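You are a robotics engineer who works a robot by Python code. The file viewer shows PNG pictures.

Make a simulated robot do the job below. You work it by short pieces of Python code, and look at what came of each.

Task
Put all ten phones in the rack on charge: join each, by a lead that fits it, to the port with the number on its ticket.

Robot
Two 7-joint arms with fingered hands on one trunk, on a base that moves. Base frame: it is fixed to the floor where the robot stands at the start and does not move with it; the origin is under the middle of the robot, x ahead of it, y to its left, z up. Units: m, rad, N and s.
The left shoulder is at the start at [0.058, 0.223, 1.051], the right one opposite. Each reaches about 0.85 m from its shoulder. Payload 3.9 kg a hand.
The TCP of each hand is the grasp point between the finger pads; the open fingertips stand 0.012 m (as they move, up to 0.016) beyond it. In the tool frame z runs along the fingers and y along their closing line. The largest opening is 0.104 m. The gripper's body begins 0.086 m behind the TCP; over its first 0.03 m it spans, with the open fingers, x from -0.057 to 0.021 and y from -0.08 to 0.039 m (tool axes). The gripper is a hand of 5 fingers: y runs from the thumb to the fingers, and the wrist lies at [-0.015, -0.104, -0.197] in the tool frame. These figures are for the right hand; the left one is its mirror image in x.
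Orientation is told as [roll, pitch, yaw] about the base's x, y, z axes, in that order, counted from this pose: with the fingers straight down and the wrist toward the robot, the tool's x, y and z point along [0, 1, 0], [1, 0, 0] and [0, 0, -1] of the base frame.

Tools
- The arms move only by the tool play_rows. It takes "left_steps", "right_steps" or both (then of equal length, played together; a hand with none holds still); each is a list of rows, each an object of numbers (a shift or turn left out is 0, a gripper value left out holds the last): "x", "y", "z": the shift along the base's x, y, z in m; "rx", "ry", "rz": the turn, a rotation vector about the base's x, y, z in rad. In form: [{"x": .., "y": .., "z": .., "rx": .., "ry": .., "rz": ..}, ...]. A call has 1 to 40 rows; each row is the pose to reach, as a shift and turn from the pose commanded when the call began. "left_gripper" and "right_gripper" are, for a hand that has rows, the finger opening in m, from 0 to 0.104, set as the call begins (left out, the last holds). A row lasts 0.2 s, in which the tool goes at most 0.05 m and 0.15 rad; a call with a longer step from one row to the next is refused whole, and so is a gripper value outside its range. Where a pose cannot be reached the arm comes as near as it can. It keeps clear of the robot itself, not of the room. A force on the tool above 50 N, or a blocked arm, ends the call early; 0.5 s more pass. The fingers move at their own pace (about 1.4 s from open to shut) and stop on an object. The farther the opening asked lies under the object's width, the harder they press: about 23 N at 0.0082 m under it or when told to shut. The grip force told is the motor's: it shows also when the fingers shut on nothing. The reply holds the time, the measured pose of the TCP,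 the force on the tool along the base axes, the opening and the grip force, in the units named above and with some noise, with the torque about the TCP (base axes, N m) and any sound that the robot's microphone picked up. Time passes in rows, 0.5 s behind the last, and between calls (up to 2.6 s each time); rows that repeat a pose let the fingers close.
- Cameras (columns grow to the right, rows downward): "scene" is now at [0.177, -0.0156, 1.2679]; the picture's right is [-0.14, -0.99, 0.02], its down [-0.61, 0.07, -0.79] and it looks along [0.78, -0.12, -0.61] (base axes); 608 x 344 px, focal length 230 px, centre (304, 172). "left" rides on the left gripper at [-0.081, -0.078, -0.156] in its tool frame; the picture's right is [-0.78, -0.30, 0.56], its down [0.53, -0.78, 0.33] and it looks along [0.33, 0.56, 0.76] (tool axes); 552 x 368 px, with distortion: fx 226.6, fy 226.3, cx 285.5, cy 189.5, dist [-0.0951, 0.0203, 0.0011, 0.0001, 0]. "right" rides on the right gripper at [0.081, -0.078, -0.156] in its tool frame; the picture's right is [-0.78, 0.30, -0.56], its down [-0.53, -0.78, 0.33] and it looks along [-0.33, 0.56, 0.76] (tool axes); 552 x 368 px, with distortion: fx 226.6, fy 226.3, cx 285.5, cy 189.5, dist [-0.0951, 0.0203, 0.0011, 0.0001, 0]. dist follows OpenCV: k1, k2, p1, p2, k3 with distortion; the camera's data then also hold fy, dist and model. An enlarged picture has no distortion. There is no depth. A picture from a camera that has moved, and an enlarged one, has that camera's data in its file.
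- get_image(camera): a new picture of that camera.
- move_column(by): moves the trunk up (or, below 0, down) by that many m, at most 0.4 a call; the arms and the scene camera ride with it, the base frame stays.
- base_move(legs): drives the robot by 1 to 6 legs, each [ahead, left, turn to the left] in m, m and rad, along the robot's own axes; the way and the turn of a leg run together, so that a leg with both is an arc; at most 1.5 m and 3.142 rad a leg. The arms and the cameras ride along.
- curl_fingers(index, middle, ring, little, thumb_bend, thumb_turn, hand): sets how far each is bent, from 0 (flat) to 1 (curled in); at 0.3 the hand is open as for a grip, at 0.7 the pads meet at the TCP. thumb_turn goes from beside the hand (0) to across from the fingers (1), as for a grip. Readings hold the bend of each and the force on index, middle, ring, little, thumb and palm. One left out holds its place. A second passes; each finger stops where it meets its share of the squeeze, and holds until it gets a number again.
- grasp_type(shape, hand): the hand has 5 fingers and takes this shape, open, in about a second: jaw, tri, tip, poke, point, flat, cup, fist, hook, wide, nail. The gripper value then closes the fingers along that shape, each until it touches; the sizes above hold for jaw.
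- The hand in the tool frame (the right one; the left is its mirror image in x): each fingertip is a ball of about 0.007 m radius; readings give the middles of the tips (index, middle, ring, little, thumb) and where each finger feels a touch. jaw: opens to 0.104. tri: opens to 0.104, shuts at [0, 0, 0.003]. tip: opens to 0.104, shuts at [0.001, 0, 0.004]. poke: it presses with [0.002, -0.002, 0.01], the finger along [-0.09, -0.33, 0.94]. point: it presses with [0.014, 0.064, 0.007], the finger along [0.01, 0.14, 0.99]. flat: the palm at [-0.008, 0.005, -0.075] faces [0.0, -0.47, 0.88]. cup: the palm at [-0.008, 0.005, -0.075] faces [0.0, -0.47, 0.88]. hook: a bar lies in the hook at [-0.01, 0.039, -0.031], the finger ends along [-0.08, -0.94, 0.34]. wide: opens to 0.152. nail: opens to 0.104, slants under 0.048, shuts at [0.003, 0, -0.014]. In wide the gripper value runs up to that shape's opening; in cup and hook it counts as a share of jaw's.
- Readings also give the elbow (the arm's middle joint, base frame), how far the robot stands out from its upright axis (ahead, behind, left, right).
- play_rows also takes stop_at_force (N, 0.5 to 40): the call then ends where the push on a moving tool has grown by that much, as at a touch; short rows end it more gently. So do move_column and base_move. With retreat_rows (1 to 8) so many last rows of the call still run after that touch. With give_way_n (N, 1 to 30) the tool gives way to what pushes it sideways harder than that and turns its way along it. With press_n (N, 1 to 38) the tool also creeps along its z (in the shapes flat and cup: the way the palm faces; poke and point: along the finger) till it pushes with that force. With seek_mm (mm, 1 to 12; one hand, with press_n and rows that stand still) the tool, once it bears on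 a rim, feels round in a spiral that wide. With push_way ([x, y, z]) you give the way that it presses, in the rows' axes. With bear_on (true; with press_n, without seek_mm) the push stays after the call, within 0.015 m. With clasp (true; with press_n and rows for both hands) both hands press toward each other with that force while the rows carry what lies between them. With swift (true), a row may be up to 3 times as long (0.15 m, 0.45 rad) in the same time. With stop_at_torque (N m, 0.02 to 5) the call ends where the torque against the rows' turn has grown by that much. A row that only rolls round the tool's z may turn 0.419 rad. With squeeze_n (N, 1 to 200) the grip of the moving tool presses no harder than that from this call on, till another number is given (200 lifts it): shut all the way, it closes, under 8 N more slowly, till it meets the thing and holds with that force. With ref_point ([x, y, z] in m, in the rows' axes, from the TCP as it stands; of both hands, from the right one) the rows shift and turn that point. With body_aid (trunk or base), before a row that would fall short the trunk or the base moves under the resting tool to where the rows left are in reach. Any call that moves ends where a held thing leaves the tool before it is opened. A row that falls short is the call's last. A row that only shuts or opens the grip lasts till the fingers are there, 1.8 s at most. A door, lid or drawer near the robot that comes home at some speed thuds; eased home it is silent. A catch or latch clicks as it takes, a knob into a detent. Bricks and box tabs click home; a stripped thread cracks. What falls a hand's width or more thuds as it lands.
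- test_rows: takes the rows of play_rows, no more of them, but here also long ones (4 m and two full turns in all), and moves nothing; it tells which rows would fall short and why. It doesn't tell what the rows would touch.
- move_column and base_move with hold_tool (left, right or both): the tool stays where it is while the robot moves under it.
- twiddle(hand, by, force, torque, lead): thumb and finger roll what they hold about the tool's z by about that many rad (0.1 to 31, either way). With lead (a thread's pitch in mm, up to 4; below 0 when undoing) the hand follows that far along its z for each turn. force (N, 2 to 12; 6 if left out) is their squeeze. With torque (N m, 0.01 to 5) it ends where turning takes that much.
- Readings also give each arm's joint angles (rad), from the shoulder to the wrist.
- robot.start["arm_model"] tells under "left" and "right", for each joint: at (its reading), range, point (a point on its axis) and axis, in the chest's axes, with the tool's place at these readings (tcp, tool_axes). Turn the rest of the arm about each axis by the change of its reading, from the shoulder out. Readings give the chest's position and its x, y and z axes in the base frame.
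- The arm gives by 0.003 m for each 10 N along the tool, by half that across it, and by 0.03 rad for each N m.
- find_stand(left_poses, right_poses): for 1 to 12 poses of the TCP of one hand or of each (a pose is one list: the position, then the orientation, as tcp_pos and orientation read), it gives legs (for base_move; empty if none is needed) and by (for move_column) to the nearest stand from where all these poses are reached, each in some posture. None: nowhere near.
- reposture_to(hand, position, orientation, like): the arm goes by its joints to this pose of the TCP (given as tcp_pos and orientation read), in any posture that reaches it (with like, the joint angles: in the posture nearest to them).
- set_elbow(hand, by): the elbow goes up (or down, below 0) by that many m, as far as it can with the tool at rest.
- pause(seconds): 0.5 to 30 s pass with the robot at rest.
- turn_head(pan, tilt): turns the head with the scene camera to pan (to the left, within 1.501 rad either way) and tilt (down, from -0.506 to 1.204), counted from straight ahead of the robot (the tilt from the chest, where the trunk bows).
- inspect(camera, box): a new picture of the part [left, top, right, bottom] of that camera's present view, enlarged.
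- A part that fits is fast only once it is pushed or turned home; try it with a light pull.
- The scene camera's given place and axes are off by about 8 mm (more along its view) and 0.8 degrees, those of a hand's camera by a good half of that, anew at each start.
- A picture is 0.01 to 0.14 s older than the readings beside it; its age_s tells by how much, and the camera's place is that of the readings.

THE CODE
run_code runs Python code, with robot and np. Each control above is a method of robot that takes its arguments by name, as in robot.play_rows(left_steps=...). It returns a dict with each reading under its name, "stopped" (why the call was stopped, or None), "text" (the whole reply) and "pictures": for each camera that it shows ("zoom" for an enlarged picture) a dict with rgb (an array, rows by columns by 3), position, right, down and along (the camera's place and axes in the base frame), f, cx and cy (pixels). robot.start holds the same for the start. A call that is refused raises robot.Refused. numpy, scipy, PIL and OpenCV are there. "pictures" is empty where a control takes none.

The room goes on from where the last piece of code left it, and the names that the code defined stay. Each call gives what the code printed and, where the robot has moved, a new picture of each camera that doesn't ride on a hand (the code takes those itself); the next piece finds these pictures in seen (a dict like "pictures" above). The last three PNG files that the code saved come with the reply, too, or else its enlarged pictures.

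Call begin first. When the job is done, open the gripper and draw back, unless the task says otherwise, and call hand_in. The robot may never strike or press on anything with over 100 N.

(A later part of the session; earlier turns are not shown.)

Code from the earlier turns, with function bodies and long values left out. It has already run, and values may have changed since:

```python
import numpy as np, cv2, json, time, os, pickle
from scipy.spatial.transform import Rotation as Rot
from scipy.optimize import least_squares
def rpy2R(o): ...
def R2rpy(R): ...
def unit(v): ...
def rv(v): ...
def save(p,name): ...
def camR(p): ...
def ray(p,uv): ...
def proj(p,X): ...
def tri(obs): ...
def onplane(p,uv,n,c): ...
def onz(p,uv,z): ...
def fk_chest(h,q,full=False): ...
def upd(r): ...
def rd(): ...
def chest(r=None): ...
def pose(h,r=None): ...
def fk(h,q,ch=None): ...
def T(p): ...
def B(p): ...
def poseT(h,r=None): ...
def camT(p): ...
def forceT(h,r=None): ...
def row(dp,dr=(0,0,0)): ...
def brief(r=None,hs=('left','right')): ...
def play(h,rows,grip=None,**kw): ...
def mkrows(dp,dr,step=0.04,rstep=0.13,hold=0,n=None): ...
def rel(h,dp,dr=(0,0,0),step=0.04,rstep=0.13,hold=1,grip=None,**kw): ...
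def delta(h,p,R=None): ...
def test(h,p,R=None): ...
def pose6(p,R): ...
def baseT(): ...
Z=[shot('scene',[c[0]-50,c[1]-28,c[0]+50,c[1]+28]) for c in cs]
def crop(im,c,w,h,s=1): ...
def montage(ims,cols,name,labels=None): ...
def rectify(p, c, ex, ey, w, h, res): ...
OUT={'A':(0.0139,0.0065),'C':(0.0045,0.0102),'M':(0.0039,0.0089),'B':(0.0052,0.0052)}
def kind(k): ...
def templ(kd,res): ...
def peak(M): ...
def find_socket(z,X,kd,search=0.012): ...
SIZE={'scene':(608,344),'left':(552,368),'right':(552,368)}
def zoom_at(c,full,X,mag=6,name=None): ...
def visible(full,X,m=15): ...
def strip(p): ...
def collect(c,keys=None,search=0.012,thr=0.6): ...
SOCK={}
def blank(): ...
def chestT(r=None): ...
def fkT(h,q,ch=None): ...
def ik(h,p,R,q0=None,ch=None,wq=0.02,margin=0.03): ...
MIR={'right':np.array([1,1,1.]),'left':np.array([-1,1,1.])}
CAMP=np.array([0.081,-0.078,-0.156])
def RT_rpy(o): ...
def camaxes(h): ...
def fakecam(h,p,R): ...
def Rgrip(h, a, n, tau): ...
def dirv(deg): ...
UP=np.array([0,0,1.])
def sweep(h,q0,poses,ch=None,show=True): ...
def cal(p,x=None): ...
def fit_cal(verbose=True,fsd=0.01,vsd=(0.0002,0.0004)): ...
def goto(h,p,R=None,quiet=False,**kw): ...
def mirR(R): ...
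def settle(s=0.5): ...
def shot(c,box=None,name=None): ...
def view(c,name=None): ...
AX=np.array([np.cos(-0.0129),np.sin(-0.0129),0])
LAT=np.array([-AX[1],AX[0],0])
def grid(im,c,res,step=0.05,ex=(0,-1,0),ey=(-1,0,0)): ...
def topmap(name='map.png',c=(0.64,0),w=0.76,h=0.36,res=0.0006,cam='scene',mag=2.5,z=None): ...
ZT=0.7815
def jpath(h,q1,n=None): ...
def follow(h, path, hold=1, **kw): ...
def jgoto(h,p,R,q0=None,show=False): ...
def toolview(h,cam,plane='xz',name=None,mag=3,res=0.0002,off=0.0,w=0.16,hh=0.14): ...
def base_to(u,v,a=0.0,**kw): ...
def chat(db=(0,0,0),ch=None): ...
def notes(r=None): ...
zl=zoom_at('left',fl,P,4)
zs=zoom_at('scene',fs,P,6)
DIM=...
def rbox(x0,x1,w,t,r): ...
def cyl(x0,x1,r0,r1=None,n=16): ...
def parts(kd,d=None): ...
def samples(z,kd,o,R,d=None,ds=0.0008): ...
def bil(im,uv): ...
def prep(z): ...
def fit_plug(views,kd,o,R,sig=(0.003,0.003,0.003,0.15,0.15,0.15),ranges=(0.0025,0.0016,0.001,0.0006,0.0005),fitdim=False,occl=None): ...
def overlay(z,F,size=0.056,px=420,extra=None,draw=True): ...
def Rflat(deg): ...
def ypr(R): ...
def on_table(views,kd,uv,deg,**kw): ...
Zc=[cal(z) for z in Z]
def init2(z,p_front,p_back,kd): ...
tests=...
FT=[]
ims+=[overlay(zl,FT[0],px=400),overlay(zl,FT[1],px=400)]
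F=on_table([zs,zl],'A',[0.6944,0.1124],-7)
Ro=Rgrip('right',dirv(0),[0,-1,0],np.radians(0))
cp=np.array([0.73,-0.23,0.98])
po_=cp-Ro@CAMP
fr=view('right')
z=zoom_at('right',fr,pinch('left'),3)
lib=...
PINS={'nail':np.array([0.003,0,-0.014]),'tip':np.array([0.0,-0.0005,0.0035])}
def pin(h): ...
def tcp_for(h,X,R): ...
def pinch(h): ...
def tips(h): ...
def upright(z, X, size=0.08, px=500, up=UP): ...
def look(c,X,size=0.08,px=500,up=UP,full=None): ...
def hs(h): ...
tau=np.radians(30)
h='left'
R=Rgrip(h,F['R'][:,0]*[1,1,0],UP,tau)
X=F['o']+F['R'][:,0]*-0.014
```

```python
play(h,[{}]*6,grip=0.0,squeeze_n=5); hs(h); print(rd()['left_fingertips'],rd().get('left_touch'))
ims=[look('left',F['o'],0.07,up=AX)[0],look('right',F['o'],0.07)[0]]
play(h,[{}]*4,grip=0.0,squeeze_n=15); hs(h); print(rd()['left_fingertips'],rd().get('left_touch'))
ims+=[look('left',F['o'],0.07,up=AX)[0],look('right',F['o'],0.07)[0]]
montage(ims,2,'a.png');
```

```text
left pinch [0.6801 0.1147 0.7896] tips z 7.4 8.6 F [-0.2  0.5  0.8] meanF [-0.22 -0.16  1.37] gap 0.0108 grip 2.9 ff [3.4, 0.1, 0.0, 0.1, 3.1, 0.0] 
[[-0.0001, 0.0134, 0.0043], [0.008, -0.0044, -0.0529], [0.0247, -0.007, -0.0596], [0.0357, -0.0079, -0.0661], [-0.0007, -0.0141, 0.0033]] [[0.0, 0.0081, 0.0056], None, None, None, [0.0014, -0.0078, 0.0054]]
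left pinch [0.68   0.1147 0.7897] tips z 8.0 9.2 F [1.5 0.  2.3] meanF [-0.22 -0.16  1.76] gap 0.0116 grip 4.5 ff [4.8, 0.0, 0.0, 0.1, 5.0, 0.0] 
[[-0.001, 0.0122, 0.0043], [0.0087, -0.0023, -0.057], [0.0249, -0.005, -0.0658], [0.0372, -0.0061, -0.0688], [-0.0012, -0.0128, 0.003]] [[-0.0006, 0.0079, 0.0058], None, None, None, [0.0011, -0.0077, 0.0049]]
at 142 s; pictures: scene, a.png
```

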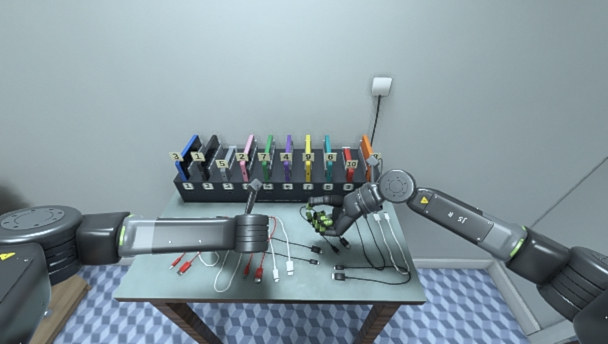

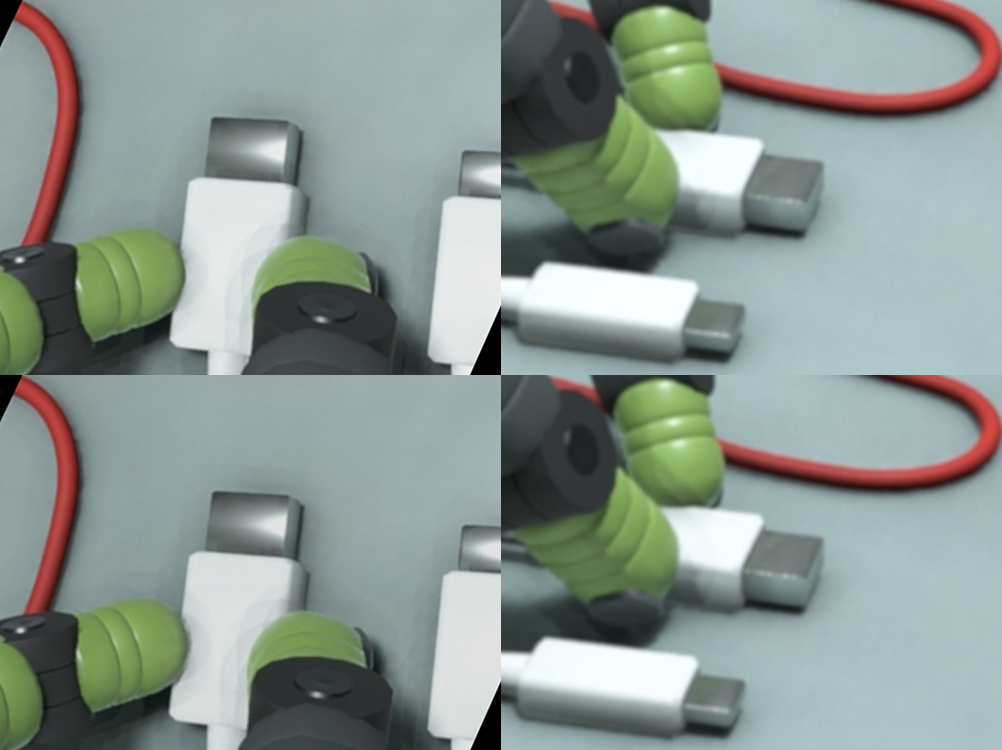

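```python
play(h,[{}]*8); hs(h); print(rd()['left_fingertips'],rd().get('left_touch'))
p0,R0h=poseT(h); inh=dict(o=(F['o']-p0)@R0h,R=R0h.T@F['R'],kd='A')
rel(h,[0,0,0.03],step=0.006,hold=3); hs(h); print(rd()['left_fingertips'],rd().get('left_touch'))
lib=r'''
def seg_dist(P,a,b):
    t=np.clip(((P-a)@(b-a))/((b-a)@(b-a)),0,1); return np.linalg.norm(P-a-t[:,None]*(b-a),axis=1)
def finger_occl(h):
    p,R=poseT(h); t=np.array(rd()[h+'_fingertips']); nail=rd()[h+'_shape']=='nail'
    caps=[]
    for i,s in((0,1),(4,-1)):
        d=np.array([0,s*0.97,-0.25]) if nail else np.array([0,s*0.62,-0.78])
        caps.append((p+R@t[i],p+R@(t[i]+d*0.024),0.0082)); caps.append((p+R@(t[i]+d*0.024),p+R@np.array([t[i][0],s*0.043,-0.05]),0.0115))
    def occl(z,X):
        out=np.zeros(len(X),bool); D=z['position']-X; D/=np.linalg.norm(D,axis=1)[:,None]
        for s in np.arange(0.002,0.07,0.002):
            for a,b,r in caps: out|=seg_dist(X+s*D,a,b)<r
        return out
    return occl
def hand_pose(h):
    z=shot(h); return z['tcp'],z['Rtool']
def measure(h,inh,cams,sig=(0.002,0.0015,0.002,0.15,0.15,0.1),ranges=(0.0025,0.0016,0.001,0.0006,0.0005),name='a.png',fitdim=False):
    fulls={c:view(c) for c in cams}; p,R=(fulls[h]['tcp'],fulls[h]['Rtool']) if h in fulls else hand_pose(h)
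    o=p+R@inh['o']; Rp=R@inh['R']; zs=[zoom_at(c,fulls[c],o,6) for c in cams]
    G=fit_plug(zs,inh['kd'],o,Rp,sig=sig,ranges=ranges,occl=finger_occl(h),fitdim=fitdim)
    G['inh']=dict(o=(G['o']-p)@R,R=R.T@G['R'],kd=inh['kd']); G['zs']=zs; G['hand']=(p,R); G['fulls']=fulls
    print('plug',G['o'],'ypr',ypr(G['R']),'shift',(G['x'][:3]*1000).round(1),np.degrees(G['x'][3:6]).round(1),'sd',(G['sd'][:3]*1000).round(2),np.degrees(G['sd'][3:6]).round(1),G['inl'])
    if name: montage([overlay(z,G,0.046,px=440) for z in zs],3,name)
    return G
'''
open('lib13.py','w').write(lib); exec(lib)
G=measure(h,inh,['left','right','scene'])
```

```text
left pinch [0.6802 0.1146 0.7898] tips z 8.5 8.0 F [0.3 0.2 2.3] meanF [ 0.05 -0.4   1.89] gap 0.0118 grip 5.1 ff [4.6, 0.1, 0.1, 0.1, 5.0, 0.1] 
[[-0.0009, 0.0129, 0.0037], [0.0091, -0.0043, -0.0518], [0.0252, -0.0064, -0.0593], [0.0354, -0.0077, -0.0653], [0.0007, -0.0126, 0.0034]] [[0.0012, 0.008, 0.0064], None, None, None, [0.0014, -0.0082, 0.0048]]
left pinch [0.6809 0.1139 0.8212] tips z 41.5 42.1 F [ 0.4 -0.6  0.1] meanF [-0.01  0.34  0.13] gap 0.0095 grip 7.2 ff [2.6, 0.1, 0.1, 0.0, 2.6, 0.1] 
[[-0.0022, 0.0086, 0.0026], [0.0095, -0.0025, -0.0594], [0.025, -0.0042, -0.0653], [0.037, -0.0049, -0.0695], [-0.0003, -0.0074, 0.0009]] [[0.0033, 0.0077, 0.0105], None, None, None, [0.006, -0.0081, 0.0088]]
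plug [0.6953 0.1109 0.8166] ypr [-11.5   1.1   1.6] shift [ 0.3 -0.8  0.1] [ 1.5  1.1 -4.1] sd [0.05 0.1  0.11] [1.1 0.6 0.5] [(31, 62), (49, 81), (24, 39)]
at 146 s; pictures: scene, a.png
```

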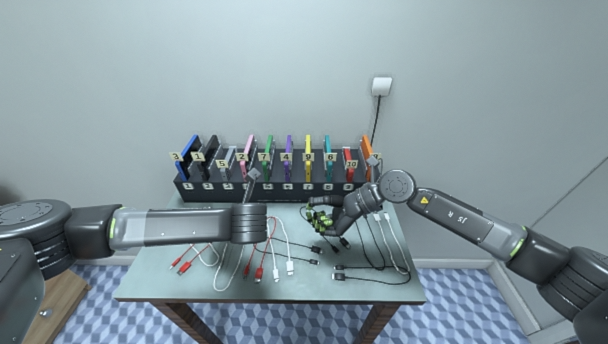

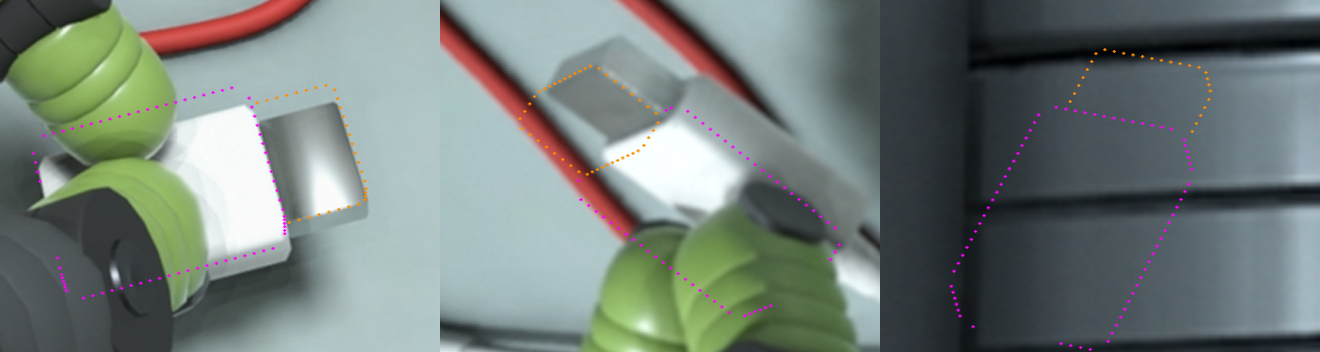

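```python
play(h,[{}]*2,squeeze_n=8)
p,Rh=poseT(h); inh2=dict(inh); inh2['o']=inh['o']+Rh.T@[0,0,-0.004]
G=measure(h,inh2,['left','right'],name=None); hs(h); settle(3); 
G=measure(h,G['inh'],['left','right']); hs(h); print(rd()['left_fingertips'],rd().get('left_touch'))
```

```text
plug [0.6964 0.1117 0.8135] ypr [-8.3 -7.8 -1.6] shift [1.4 0.3 1.1] [-1.8 -7.7 -1. ] sd [0.04 0.07 0.1 ] [0.8 0.6 0.4] [(78, 85), (48, 68)]
left pinch [0.6808 0.1136 0.821 ] tips z 41.3 40.5 F [-0.4  0.  -0.1] meanF [-0.13  0.04  0.06] gap 0.0077 grip 4.0 ff [0.5, 0.0, 0.1, 0.0, 0.5, 0.0] 
plug [0.6964 0.1149 0.8121] ypr [-10.7  -4.4   2. ] shift [-0.7  3.3 -1.2] [ 3.4  3.4 -2.4] sd [0.12 0.16 0.24] [2.2 1.4 1. ] [(16, 19), (23, 46)]
left pinch [0.6808 0.1136 0.821 ] tips z 39.8 39.9 F [ 0.4  0.3 -0.7] meanF [-0.04  0.03 -0.06] gap 0.0 grip 7.7 ff [0.0, 0.0, 0.0, 0.1, 0.0, 0.1] 
[[-0.002, 0.0049, 0.0043], [0.0077, -0.0029, -0.0581], [0.024, -0.0071, -0.064], [0.0374, -0.0062, -0.0704], [0.0005, -0.0051, 0.0027]] None
at 150 s; pictures: scene, a.png
```

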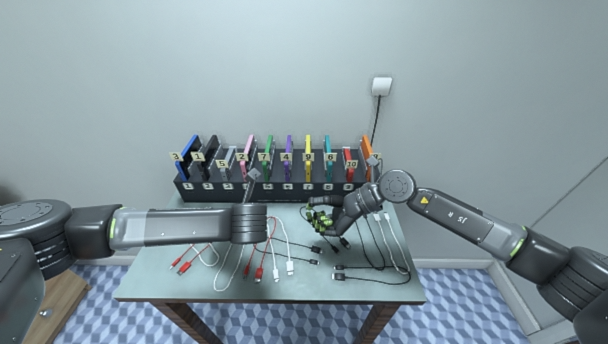

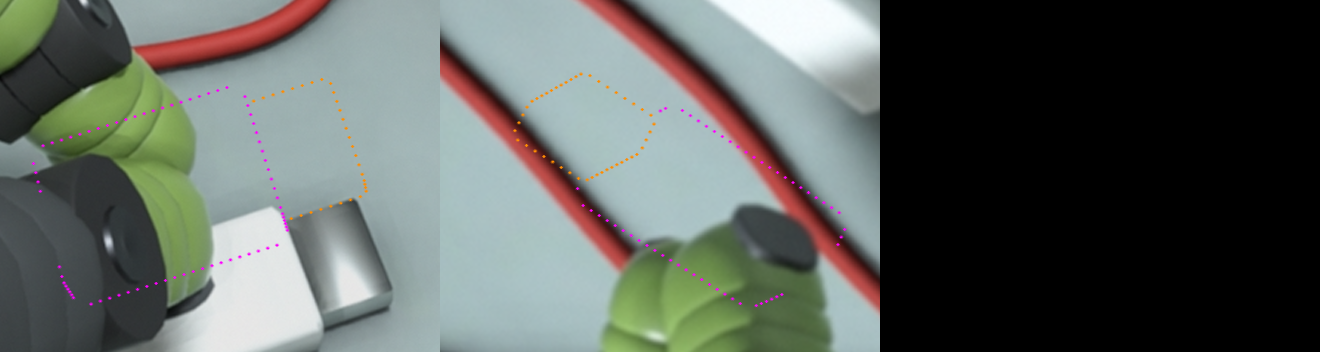

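```python
rel('left',[-0.03,0.1,0.08]); goto('left',[0.62,0.33,1.0],Rgrip('left',dirv(-50),UP,0.3)); goto('right',[0.62,-0.36,1.0],rpy2R((0,-0.4,0.0))); brief()
topmap('map.png');
```

```text
left p [0.6178 0.3303 0.9996] rpy [-0.302 -0.004  0.702] F [ 0.5  0.  -1.2] gap 0.0 grip 8.3 q [1.752, 1.546, -1.524, 2.14, 1.087, -1.283, 1.452]
right p [ 0.6197 -0.3611  1.0018] rpy [-0.    -0.399  0.001] F [ 0.3 -0.1 -0.3] gap 0.0125 grip 0.1 q [1.412, 1.414, -1.306, 2.436, -2.512, 1.126, -1.922]
at 158 s; pictures: scene, map.png
```

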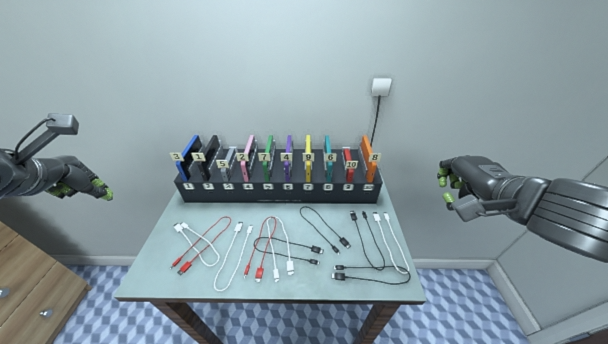

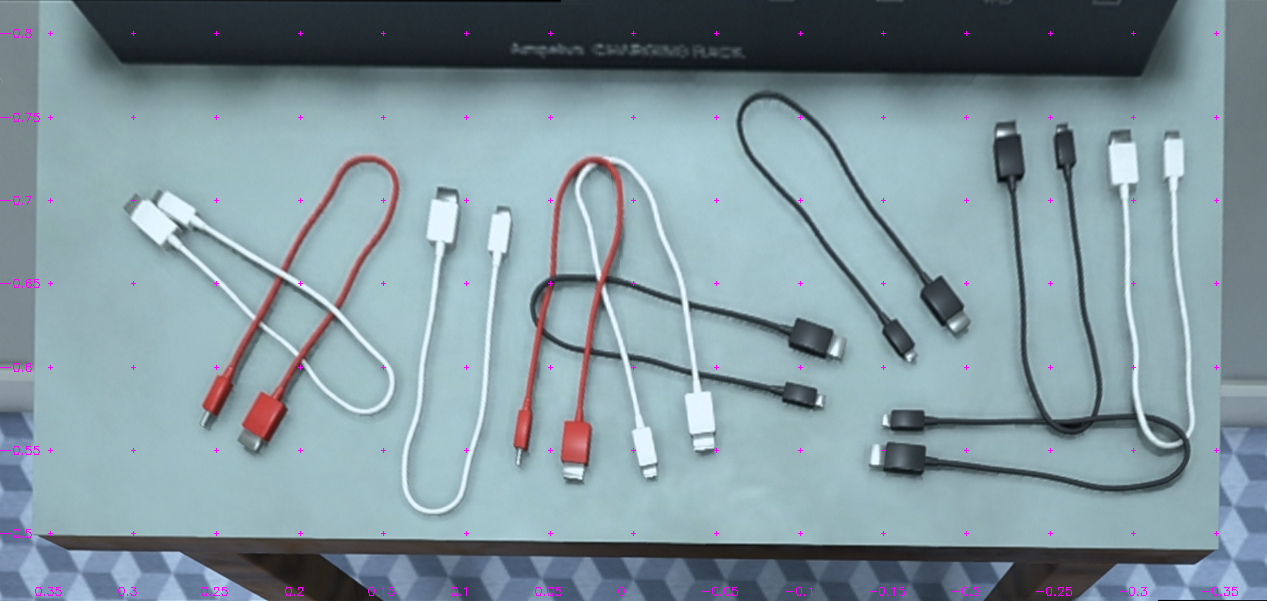

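```python
lib=r'''
def locate(kd,uv,deg,cams=('scene',),show=None):
    zs=[zoom_at(c,view(c),[uv[0],uv[1],ZT+0.004],6) for c in cams]
    best=None
    for du,dv in[(0,0),(.0025,0),(-.0025,0),(0,.0025),(0,-.0025)]:
        F=on_table(zs,kd,[uv[0]+du,uv[1]+dv],deg,ranges=(0.003,0.0016,0.001,0.0007)); sc=sum(i for i,n in F['inl'])
        if best is None or sc>best[0]: best=(sc,F)
    F=best[1]; F['zs']=zs; F['deg']=ypr(F['R'])[0]; print(kd,F['o'],ypr(F['R']),F['inl'])
    if show: montage([overlay(z,F,0.07,px=400) for z in zs],3,show)
    return F
def touch_down(h,dz=0.02,force=2.0):
    rel(h,[0,0,-dz],step=0.002,hold=0,stop_at_force=force); return rd().get('stopped')
'''
open('lib14.py','w').write(lib); exec(lib)
F=locate('A',(0.699,0.113),-5)
h='left'; tau=np.radians(20); R=Rgrip(h,dirv(F['deg']),UP,tau); X=F['o']-0.014*dirv(F['deg']); X[2]=ZT+0.07
play(h,[{}]*3,grip=0.021,squeeze_n=5)
follow(h,[(tcp_for(h,X,R)+[-0.03,0.03,0.04],R),(tcp_for(h,X,R),R)]); X[2]=ZT+0.02; goto(h,tcp_for(h,X,R),R,hold=2); hs(h); brief(hs=[h])
print(touch_down(h)); hs(h); rel(h,[0,0,0.001],hold=0)
ims=[look('left',F['o'],0.12,up=AX)[0]]
play(h,[{}]*6,grip=0.056); hs(h); ims.append(look('left',F['o'],0.12,up=AX)[0])
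rel(h,[0,0,0.04]); ims.append(look('left',F['o'],0.12,up=AX)[0]); montage(ims,3,'a.png');
```

```text
A [0.6969 0.1121 0.7855] [-7.8  0.2  0.1] [(116, 123)]
left pinch [0.6827 0.1128 0.8014] tips z 19.0 20.2 F [ 0.2  0.4 -0.6] meanF [-0.13 -0.18 -0.42] gap 0.0221 grip 0.0 ff [0.0, 0.1, 0.0, 0.0, 0.0, 0.1] 
left p [0.6815 0.1135 0.8047] rpy [-0.352  0.001  1.44 ] F [ 0.2  0.4 -0.6] gap 0.0221 grip 0.0 q [1.412, 0.55, -1.758, 1.782, 0.775, -1.81, 2.85]
stopped in row 9 (left hand): the force on the tool changed by as much as was asked; the commanded pose now lies on the row's line, as far along as the tool got
left pinch [0.6839 0.114  0.7885] tips z 6.1 7.3 F [0.1 0.5 1.1] meanF None gap 0.0204 grip 0.1 ff [0.1, 0.1, 0.0, 0.1, 1.1, 0.0] stopped in row 9 (left hand): the force on the tool changed by as much as was asked; the commanded pose now lies on the row's line, as far along as the tool got
left pinch [0.6836 0.1143 0.7886] tips z 7.0 7.5 F [ 0.4 -0.  -0.4] meanF [-0.   -0.12  0.14] gap 0.0552 grip 0.1 ff [0.1, 0.0, 0.0, 0.0, 0.1, 0.1]
at 169 s; pictures: scene, a.png
```

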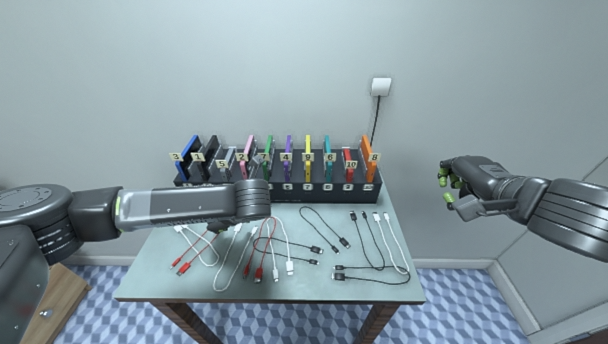

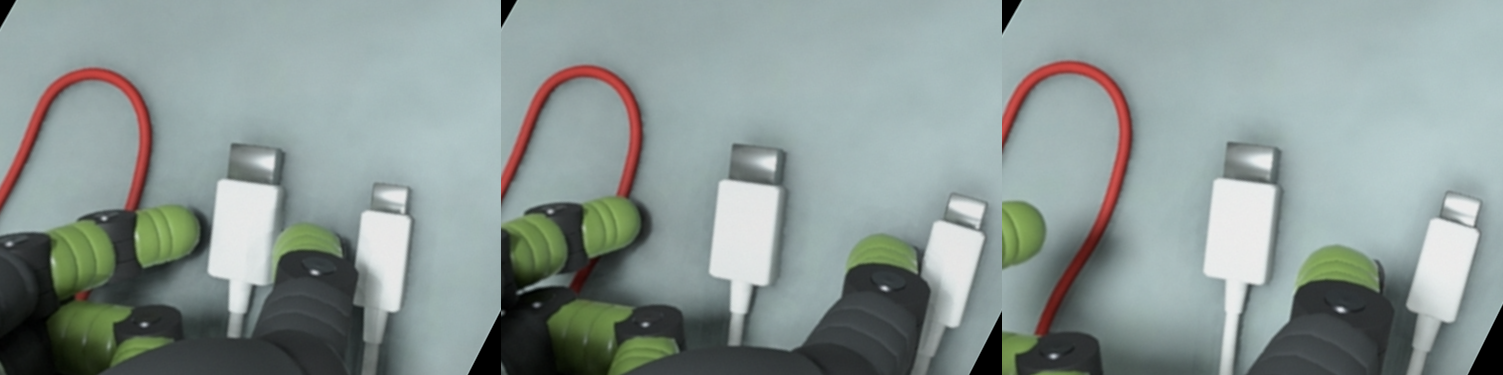

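```python
upd(robot.grasp_type(shape='nail',hand=h)); play(h,[{}]*8,grip=0.023); print(rd()['left_fingertips'])
F=on_table([zoom_at(h,view(h),F['o'],6)],'A',F['o'][:2],F['deg']); F['deg']=ypr(F['R'])[0]; print(F['o'],F['deg'],F['inl'])
R=Rgrip(h,dirv(F['deg']),UP,tau); X=F['o']-0.014*dirv(F['deg']); X[2]=ZT+0.04
goto(h,tcp_for(h,X,R),R); X[2]=ZT+0.019; goto(h,tcp_for(h,X,R),R,hold=2); hs(h)
touch_down(h); hs(h); print(rd().get('left_touch'))
Ro=Rgrip('right',dirv(0),[0,-1,0],np.radians(0)); cp=np.array([0.74,-0.20,0.95]); po_=cp-Ro@CAMP
follow('right',[(po_+[-0.03,-0.05,0.06],Ro),(po_,Ro)]); settle()
ims=[look('left',F['o'],0.07,up=AX)[0],look('right',F['o'],0.07)[0]]
play(h,[{}]*7,grip=0.0,squeeze_n=5,press_n=3,push_way=[0,0,-1]); hs(h); print(rd()['left_fingertips'],rd().get('left_touch'))
ims+=[look('left',F['o'],0.07,up=AX)[0],look('right',F['o'],0.07)[0]]; montage(ims,2,'a.png');
```

```text
[[-0.0034, 0.0183, -0.0127], [0.0088, -0.004, -0.0471], [0.0251, -0.0068, -0.0556], [0.0366, -0.0075, -0.061], [-0.0027, -0.0193, -0.015]]
[0.6982 0.1128 0.7858] -7.3 [(102, 109)]
left pinch [0.6837 0.1139 0.8015] tips z 18.9 20.8 F [0.2 1.2 0.6] meanF [-0.17  0.2  -0.23] gap 0.0223 grip 0.0 ff [0.0, 0.0, 0.0, 0.1, 0.0, 0.1] 
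left pinch [0.6824 0.1138 0.79  ] tips z 7.4 8.3 F [ 0.4 -0.6  2.1] meanF None gap 0.0221 grip 0.0 ff [0.0, 0.0, 0.0, 0.0, 1.4, 0.0] stopped in row 8 (left hand): the force on the tool changed by as much as was asked; the commanded pose now lies on the row's line, as far along as the tool got
[None, None, None, None, [0.0032, -0.0409, -0.0117]]
left pinch [0.6836 0.1161 0.7892] tips z 6.6 8.3 F [-0.3  0.9  2.5] meanF [-0.24 -0.02  2.98] gap 0.0111 grip 4.8 ff [5.9, 0.0, 0.0, 0.0, 6.2, 0.0] 
[[-0.0019, 0.0122, -0.0132], [0.0083, -0.0029, -0.0574], [0.0248, -0.0044, -0.0638], [0.0372, -0.0062, -0.07], [-0.0024, -0.0143, -0.0149]] [[-0.0011, 0.0066, -0.0104], None, None, None, [-0.0011, -0.0087, -0.0106]]
at 186 s; pictures: scene, a.png
```

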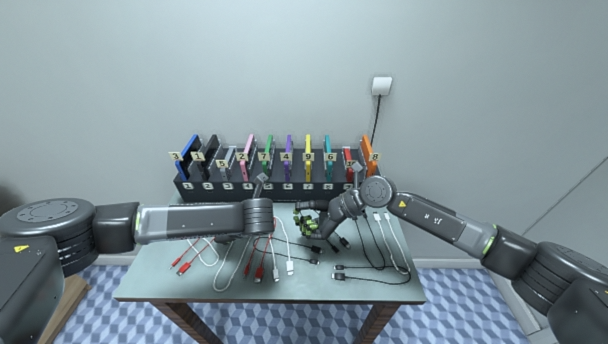

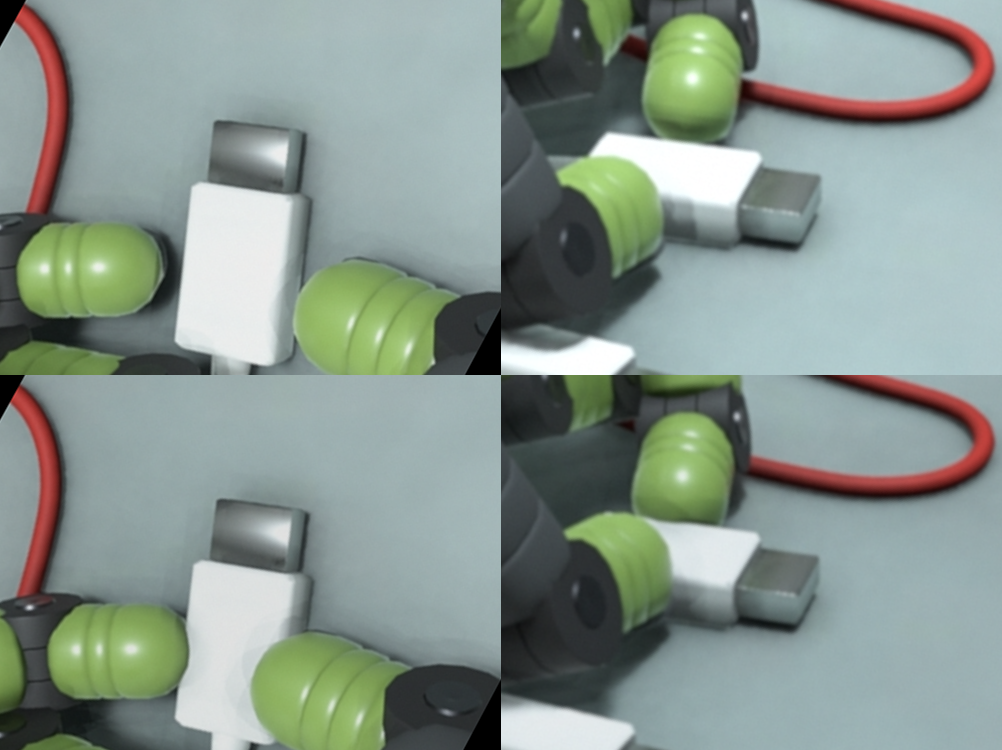

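```python
p0,R0h=hand_pose(h); inh=dict(o=(F['o']-p0)@R0h,R=R0h.T@F['R'],kd='A')
rel(h,[0,0,0.02],step=0.006,hold=2); hs(h); print(rd()['left_fingertips'][0::4],rd().get('left_touch'))
def show_inh(G): print('  inh',(G['inh']['o']*1000).round(2),np.degrees(Rot.from_matrix(inh['R'].T@G['inh']['R']).as_rotvec()).round(1))
G=measure(h,inh,['left','right'],name=None); show_inh(G)
settle(4); G=measure(h,G['inh'],['left','right'],name='a.png'); show_inh(G); hs(h)
play(h,[{}]*10,squeeze_n=10); G=measure(h,G['inh'],['left','right'],name=None); show_inh(G); hs(h); print(rd()['left_fingertips'][0::4],rd().get('left_touch'))
settle(4); G=measure(h,G['inh'],['left','right'],name='b.png'); show_inh(G); hs(h); print(rd()['left_fingertips'][0::4],rd().get('left_touch'))
```

```text
left pinch [0.683  0.1137 0.8083] tips z 25.7 26.4 F [-0.2 -0.1 -0.5] meanF [-0.23 -0.02 -0.12] gap 0.0106 grip 5.2 ff [4.8, 0.1, 0.1, 0.1, 4.8, 0.0] 
[[-0.0019, 0.0122, -0.0132], [-0.0028, -0.0148, -0.0137]] [[-0.0012, 0.0066, -0.0088], None, None, None, [-0.001, -0.0097, -0.0106]]
plug [0.697  0.1111 0.8018] ypr [-7.9  0.3  2.5] shift [-0.7  0.7 -3.1] [ 3.2  0.1 -0.6] sd [0.03 0.06 0.09] [0.8 0.6 0.3] [(81, 83), (69, 79)]
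  inh [-14.13  -0.7   -3.04] [ 3.2  0.1 -0.6]
plug [0.6969 0.1114 0.8005] ypr [-8.6  0.9  2.8] shift [-0.1  0.2 -1.2] [ 0.3  0.5 -0.8] sd [0.03 0.06 0.09] [0.8 0.6 0.3] [(81, 84), (77, 84)]
  inh [-13.59  -0.47  -1.93] [ 3.5  0.6 -1.3]
left pinch [0.683  0.1137 0.8082] tips z 24.5 27.4 F [-0.4 -0.5  0.1] meanF [-0.09 -0.07 -0.03] gap 0.0096 grip 5.5 ff [4.2, 0.0, 0.1, 0.1, 4.4, 0.0] 
plug [0.6974 0.1114 0.8006] ypr [-7.5  0.   3. ] shift [0.5 0.2 0.2] [ 0.3 -0.8  1.1] sd [0.03 0.06 0.09] [0.8 0.5 0.3] [(82, 83), (77, 85)]
  inh [-14.12  -0.32  -1.92] [ 3.8 -0.2 -0.3]
left pinch [0.683  0.1137 0.8082] tips z 24.5 27.4 F [-0.3  0.2 -0.2] meanF [ 0.01 -0.06 -0.2 ] gap 0.0093 grip 10.3 ff [10.0, 0.0, 0.0, 0.0, 10.1, 0.0] 
[[-0.0029, 0.0122, -0.0117], [-0.0029, -0.0138, -0.0148]] [[-0.0003, 0.0069, -0.0084], None, None, None, [0.0003, -0.0092, -0.0077]]
plug [0.6972 0.1113 0.8005] ypr [-8.1  0.2  3.4] shift [-0.1 -0.2 -0.1] [ 0.4  0.1 -0.6] sd [0.03 0.06 0.09] [0.8 0.5 0.3] [(79, 82), (78, 85)]
  inh [-13.95  -0.48  -1.85] [ 4.2 -0.1 -0.9]
left pinch [0.683  0.1137 0.8082] tips z 24.5 27.4 F [-0.1 -0.1 -0.4] meanF [-0.07 -0.09 -0.18] gap 0.0093 grip 9.5 ff [9.7, 0.1, 0.0, 0.1, 10.0, 0.0] 
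[[-0.0029, 0.0122, -0.0117], [-0.0029, -0.0138, -0.0148]] [[-0.0003, 0.0068, -0.008], None, None, None, [0.0, -0.009, -0.0083]]
at 198 s; pictures: scene, a.png, b.png
```

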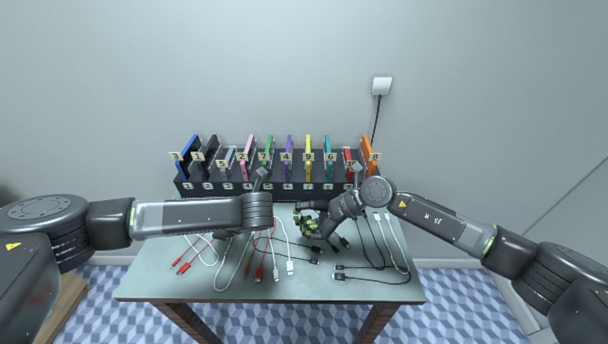

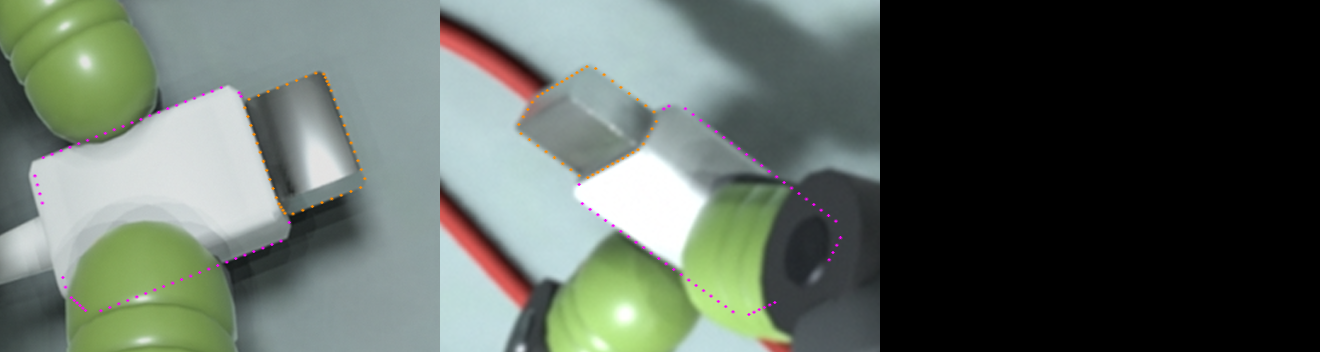

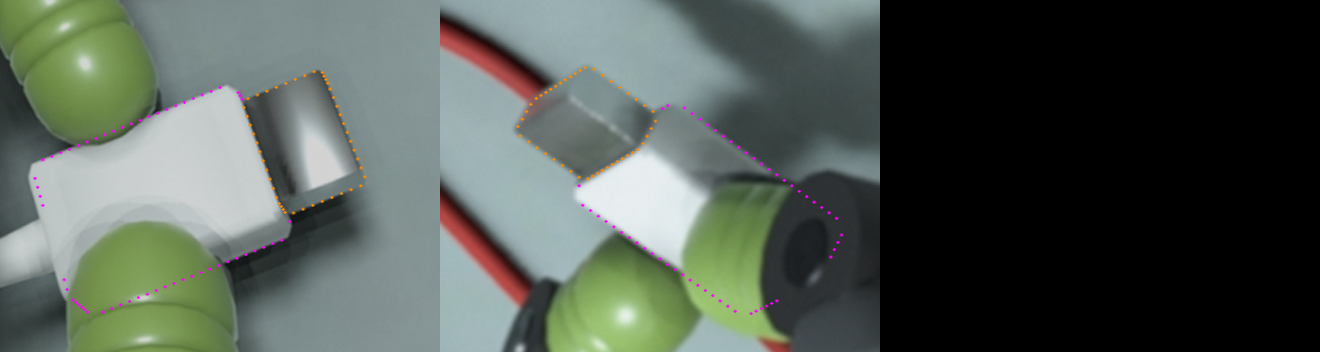

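```python
lib=r'''
def Rsock(key,Rp):
    # the socket's frame, in the roll nearest to the plug's
    kd=kind(key)
    if kd=='B':
        y=unit(Rp[:,1]-AX*(AX@Rp[:,1])); return np.array([AX,y,np.cross(AX,y)]).T
    y=LAT if kd=='A' else UP
    y=y if y@Rp[:,1]>=0 else -y
    return np.array([AX,y,np.cross(AX,y)]).T
def plug_now(h,inh):
    p,R=hand_pose(h); return dict(o=p+R@inh['o'],R=R@inh['R'],kd=inh['kd'],hand=(p,R))
def move_for(G,o_t,R_t):
    p=G['hand'][0]; dR=R_t@G['R'].T; return o_t+dR@(p-G['o'])-p,Rot.from_matrix(dR).as_rotvec()
def target(G,key,gap): return SOCK[key]-AX*(DIM[G['kd']][4]+gap),Rsock(key,G['R'])
def errs(G,key):
    Rs=Rsock(key,G['R']); tip=G['o']+G['R'][:,0]*DIM[G['kd']][4]; e=tip-SOCK[key]
    w=np.degrees(Rot.from_matrix(G['R']@Rs.T).as_rotvec()); e=np.array([e@AX,e@LAT,e[2]])*1000; w=np.array([w@AX,w@LAT,w[2]])
    print('  tip-socket mm (in,left,up)',e.round(2),'rot deg (roll,pitch,yaw)',w.round(1)); return e,w
def measure(h,inh,cams,key=None,sig=(0.002,0.0015,0.002,0.15,0.15,0.1),ranges=(0.0025,0.0016,0.001,0.0006,0.0005),name='a.png',fitdim=False,draw=True,thr=0.55):
    fulls={c:view(c) for c in cams}; p,R=(fulls[h]['tcp'],fulls[h]['Rtool']) if h in fulls else hand_pose(h)
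    o=p+R@inh['o']; Rp=R@inh['R']; zs=[zoom_at(c,fulls[c],o+Rp[:,0]*0.004,6) for c in cams]; info=[]
    if key:
        for z in zs:
            Y,s,_=find_socket(z,SOCK[key],kind(key),0.003); d=unit(Y-z['position']); e=SOCK[key]-Y; e-=d*(d@e)
            info.append((z['cam'],round(s,2),(e*1000).round(1).tolist()))
            if s>thr and np.linalg.norm(e)<0.0016: z['position']=z['position']+e
            else: info[-1]+=('unused',)
    G=fit_plug(zs,inh['kd'],o,Rp,sig=sig,ranges=ranges,occl=finger_occl(h),fitdim=fitdim)
    G['inh']=dict(o=(G['o']-p)@R,R=R.T@G['R'],kd=inh['kd']); G['zs']=zs; G['hand']=(p,R); G['fulls']=fulls
    print('plug',G['o'],'shift',(G['x'][:3]*1000).round(1),np.degrees(G['x'][3:6]).round(1),'sd',(G['sd'][:3]*1000).round(2),np.degrees(G['sd'][3:6]).round(1),G['inl'],info if info else '')
    ex=[]
    if key:
        G['err']=errs(G,key); w,hh=OUT[kind(key)]; ex=[SOCK[key]+LAT*a*w/2+UP*b*hh/2 for a in(-1,1) for b in(-1,1)]
    if name: montage([overlay(z,G,0.046,px=440,extra=ex,draw=draw) for z in zs],len(zs),name)
    return G
'''
open('lib15.py','w').write(lib); exec(lib)
key='p4'; rel('right',[-0.04,0,0.01]); inh=G['inh']; G=plug_now(h,inh); o_t,R_t=target(G,key,0.025); dp,dr=move_for(G,o_t,R_t); print(dp,dr)
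rel(h,[0,0,0.03],step=0.015); G=plug_now(h,inh); dp,dr=move_for(G,o_t,R_t); rel(h,dp,dr,step=0.015,hold=2); brief(hs=[h])
G=measure(h,inh,['left','right'],key,name=None); dp,dr=move_for(G,*target(G,key,0.008)); rel(h,dp,dr,step=0.008,hold=3); hs(h)
G=measure(h,G['inh'],['left','right'],key)
```

```text
[ 0.0518 -0.0209  0.0307] [-0.06    0.0017  0.1291]
left p [0.7352 0.0922 0.8239] rpy [-0.354  0.06   1.57 ] F [-0.3 -0.7  0.2] gap 0.0094 grip 9.8 q [1.41, 0.415, -1.632, 1.503, 0.834, -1.817, 2.791]
plug [0.7477 0.0914 0.8319] shift [ 0.  -0.7  1.4] [0.8 1.1 0.2] sd [0.03 0.09 0.18] [1.4 0.8 0.3] [(76, 88), (20, 26)] [('left', 0.28, [0.2, -1.2, -0.5], 'unused'), ('right', 0.61, [0.8, -0.2, 0.2])]
  tip-socket mm (in,left,up) [-26.17  -1.08   0.11] rot deg (roll,pitch,yaw) [1.  1.1 0.2]
left pinch [0.755  0.0935 0.8381] tips z 53.5 58.4 F [ 0.1 -1.   0.9] meanF [ 0.09 -0.12 -0.06] gap 0.0095 grip 10.2 ff [9.9, 0.1, 0.1, 0.0, 10.3, 0.0] 
plug [0.7697 0.0913 0.8327] shift [ 0.2 -0.5  0.5] [ 0.4 -0.4 -1.4] sd [0.03 0.08 0.16] [1.3 0.8 0.4] [(82, 93), (14, 18)] [('left', 0.05, [0.0, 3.6, 1.3], 'unused'), ('right', 0.56, [0.6, 0.2, 0.7])]
  tip-socket mm (in,left,up) [-4.15 -1.12  1.2 ] rot deg (roll,pitch,yaw) [ 0.2 -0.4 -1.1]
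at 202 s; pictures: scene, a.png
```

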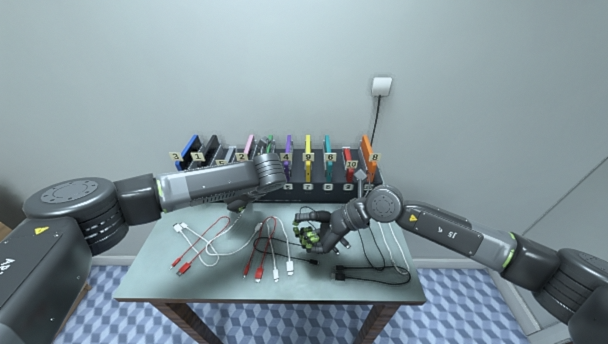

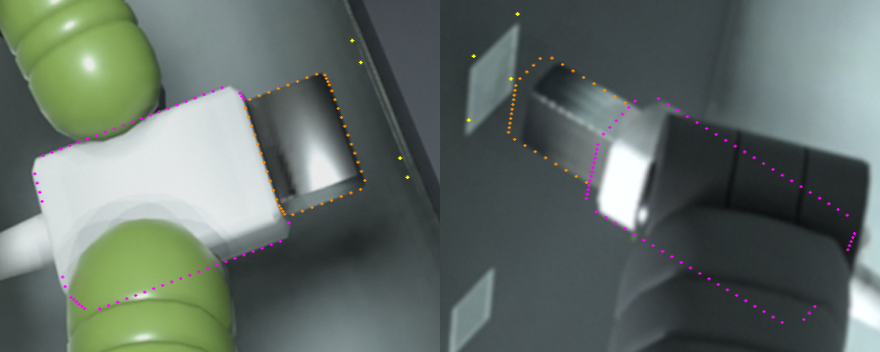

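```python
def rawcam(c):
    p=camT(robot.get_image(camera=c)['pictures'][c]); Rc=camR(p)@camaxes(c).T; return p['position']-Rc@(CAMP*MIR[c])
for c in('left','right'): print(c,'tcp reading',poseT(c)[0]*1000,'from cam',rawcam(c)*1000,'fk',fkT(c,rd()[c+'_joint angles'])[0]*1000)
print(chestT()[0])
settle(1)
for c in('left','right'): print(c,'tcp reading',poseT(c)[0]*1000,'from cam',rawcam(c)*1000,'fk',fkT(c,rd()[c+'_joint angles'])[0]*1000)
print(chestT()[0])
ims=[]
for c in('left','right'):
    f=view(c); z=zoom_at(c,f,SOCK['p4'],3.5); im=z['rgb'].copy()
    for k in ('p3','p4','p5','s4','s5'):
        w,hh=OUT[kind(k)]
        for a in(-1,1):
            for b in(-1,1): cv2.circle(im,tuple((proj(z,SOCK[k]+LAT*a*w/2+UP*b*hh/2)*16-8).astype(int).tolist()),16,(255,255,0),-1,cv2.LINE_AA,4)
    ims.append(im)
montage(ims,2,'a.png'); print(collect('right',keys=['p5','p6','p7','p8','s5','s6','s7'],search=0.006,thr=2))
```

```text
left tcp reading [757.2339  92.3932 824.    ] from cam [755.8193  93.8906 821.7668] fk [754.952   91.7109 825.9774]
right tcp reading [617.7229 -41.4227 884.4   ] from cam [616.5033 -43.2748 883.5723] fk [616.7457 -42.9522 886.1509]
[ 0.1661 -0.081   1.1391]
left tcp reading [757.0919  92.5659 823.9   ] from cam [755.7773  94.1217 821.7788] fk [754.9559  91.694  825.9774]
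right tcp reading [617.7229 -41.4227 884.3   ] from cam [616.5067 -43.2741 883.4756] fk [616.7466 -42.956  886.1509]
[ 0.1661 -0.081   1.1391]
[('p6', 0.93, [3.2, -1.5]), ('s5', 0.69, [4.1, -0.8]), ('s6', 0.76, [3.3, -0.7]), ('s7', 0.92, [2.7, -0.6])]
at 203 s; pictures: scene, a.png
```

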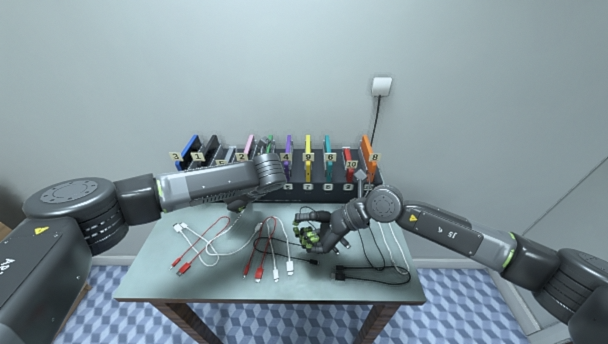

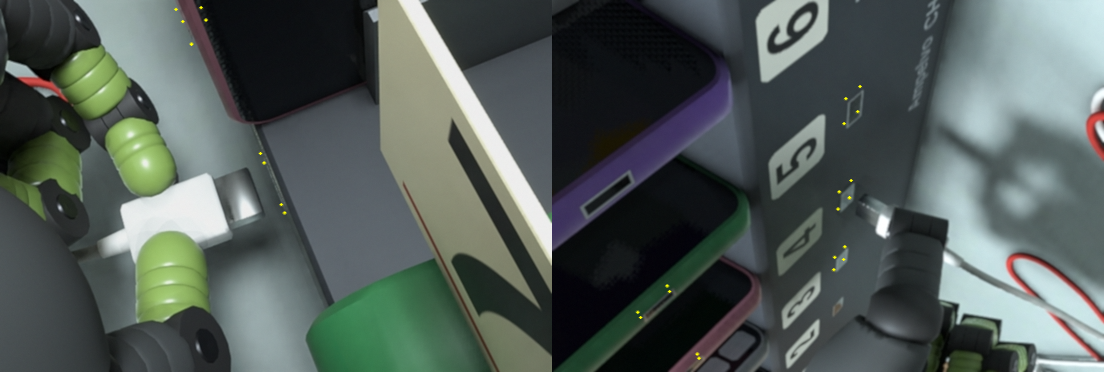

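```python
lib=r'''
def fix_view(c,keys,search=0.005,thr=0.6,full=None,verbose=False):
    # shift of the camera's place that makes the seen sockets fit
    full=full or view(c); A=np.eye(3)/0.002**2; b=np.zeros(3); used=[]
    for k in keys:
        X=SOCK[k]
        if not visible(full,X,5): continue
        z=zoom_at(c,full,X,6); Y,s,_=find_socket(z,X,kind(k),search); d=unit(Y-z['position'])
        if s<thr: used.append((k,round(s,2),'no')); continue
        M=np.eye(3)-np.outer(d,d); A+=M/0.0001**2; b+=M@(X-Y)/0.0001**2; used.append((k,round(s,2),M,X-Y))
    e=np.linalg.solve(A,b)
    if verbose: print(c,'shift',(e*1000).round(2),[(u[0],u[1],round(float(np.linalg.norm(u[2]@(u[3]-e))*1000),2)) if len(u)==4 else u for u in used])
    return e,full
'''
open('lib16.py','w').write(lib); exec(lib)
rel(h,[-0.06,0,0],step=0.015,hold=3); cmd=np.zeros(3); log=[]
for d in [(0,0,0),(0.01,0,0),(0,0.001,0),(0,0,0.001),(0,-0.001,-0.001),(-0.01,0,0),(0,0,0),(0.01,0,0)]:
    rel(h,d,step=0.008,hold=2); cmd+=d
    e,full=fix_view(h,['s3','s4','p3','p5'],verbose=len(log)==0); tcp=poseT(h)[0]; log.append((cmd.copy(),tcp,rawcam(h),tcp+e,full['Rtool'],chestT()[0]))
    l=log[-1];l0=log[0]; print('cmd',l[0]*1000,'tcp',((l[1]-l0[1])*1000).round(2),'cam',((l[2]-l0[2])*1000).round(2),'true',((l[3]-l0[3])*1000).round(2),'e',(e*1000).round(2),'rot',(Rot.from_matrix(l[4]@l0[4].T).as_rotvec()*1000).round(1),'chest',((l[5]-l0[5])*1000).round(1))
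blank()
```

```text
left shift [ 1.08 -0.23  0.85] [('s3', 0.93, 0.03), ('s4', 0.8, 0.13), ('p3', 0.88, 0.1), ('p5', 0.88, 0.05)]
cmd [0. 0. 0.] tcp [0. 0. 0.] cam [0. 0. 0.] true [0. 0. 0.] e [ 1.08 -0.23  0.85] rot [0. 0. 0.] chest [0. 0. 0.]
cmd [10.  0.  0.] tcp [10.97  0.45  0.3 ] cam [ 9.2  -0.61 -0.87] true [10.28 -0.06  0.03] e [ 0.39 -0.75  0.58] rot [0.1 0.8 2. ] chest [0.1 0.  0. ]
cmd [10.  1.  0.] tcp [11.04  1.08  0.3 ] cam [10.17  1.55 -1.09] true [10.09  0.82 -0.32] e [ 0.14 -0.5   0.23] rot [ 0.5 -1.1  0.6] chest [0. 0. 0.]
cmd [10.  1.  1.] tcp [10.07 -0.06  1.8 ] cam [ 9.41 -0.04  1.39] true [9.77 0.52 1.32] e [0.79 0.34 0.37] rot [-0.2  0.1  1.6] chest [0.1 0.  0. ]
cmd [10.  0.  0.] tcp [9.82 1.93 0.7 ] cam [ 9.04  0.2  -0.37] true [9.67 0.47 0.26] e [ 0.93 -1.69  0.41] rot [0.4 0.1 1.9] chest [0.1 0.  0. ]
cmd [0. 0. 0.] tcp [ 0.14 -0.17  1.1 ] cam [-0.82  0.07  0.5 ] true [ 0.14 -0.23  0.18] e [ 1.08 -0.29 -0.07] rot [ 1.5 -0.5  1.8] chest [0. 0. 0.]
cmd [0. 0. 0.] tcp [ 0.12 -0.08  1.  ] cam [-0.87  0.14  0.32] true [ 0.11 -0.15  0.03] e [ 1.08 -0.31 -0.12] rot [1.8 0.3 2.1] chest [0. 0. 0.]
cmd [10.  0.  0.] tcp [9.56 1.26 1.7 ] cam [10.23  0.51  1.09] true [9.21 0.01 0.78] e [ 0.74 -1.48 -0.07] rot [0.8 1.7 0.5] chest [0. 0. 0.]
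at 211 s; pictures: scene, x.png
```

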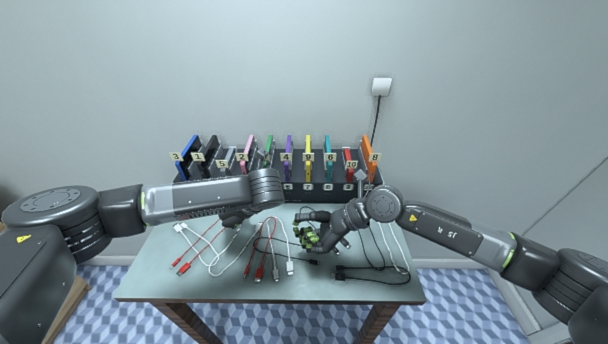

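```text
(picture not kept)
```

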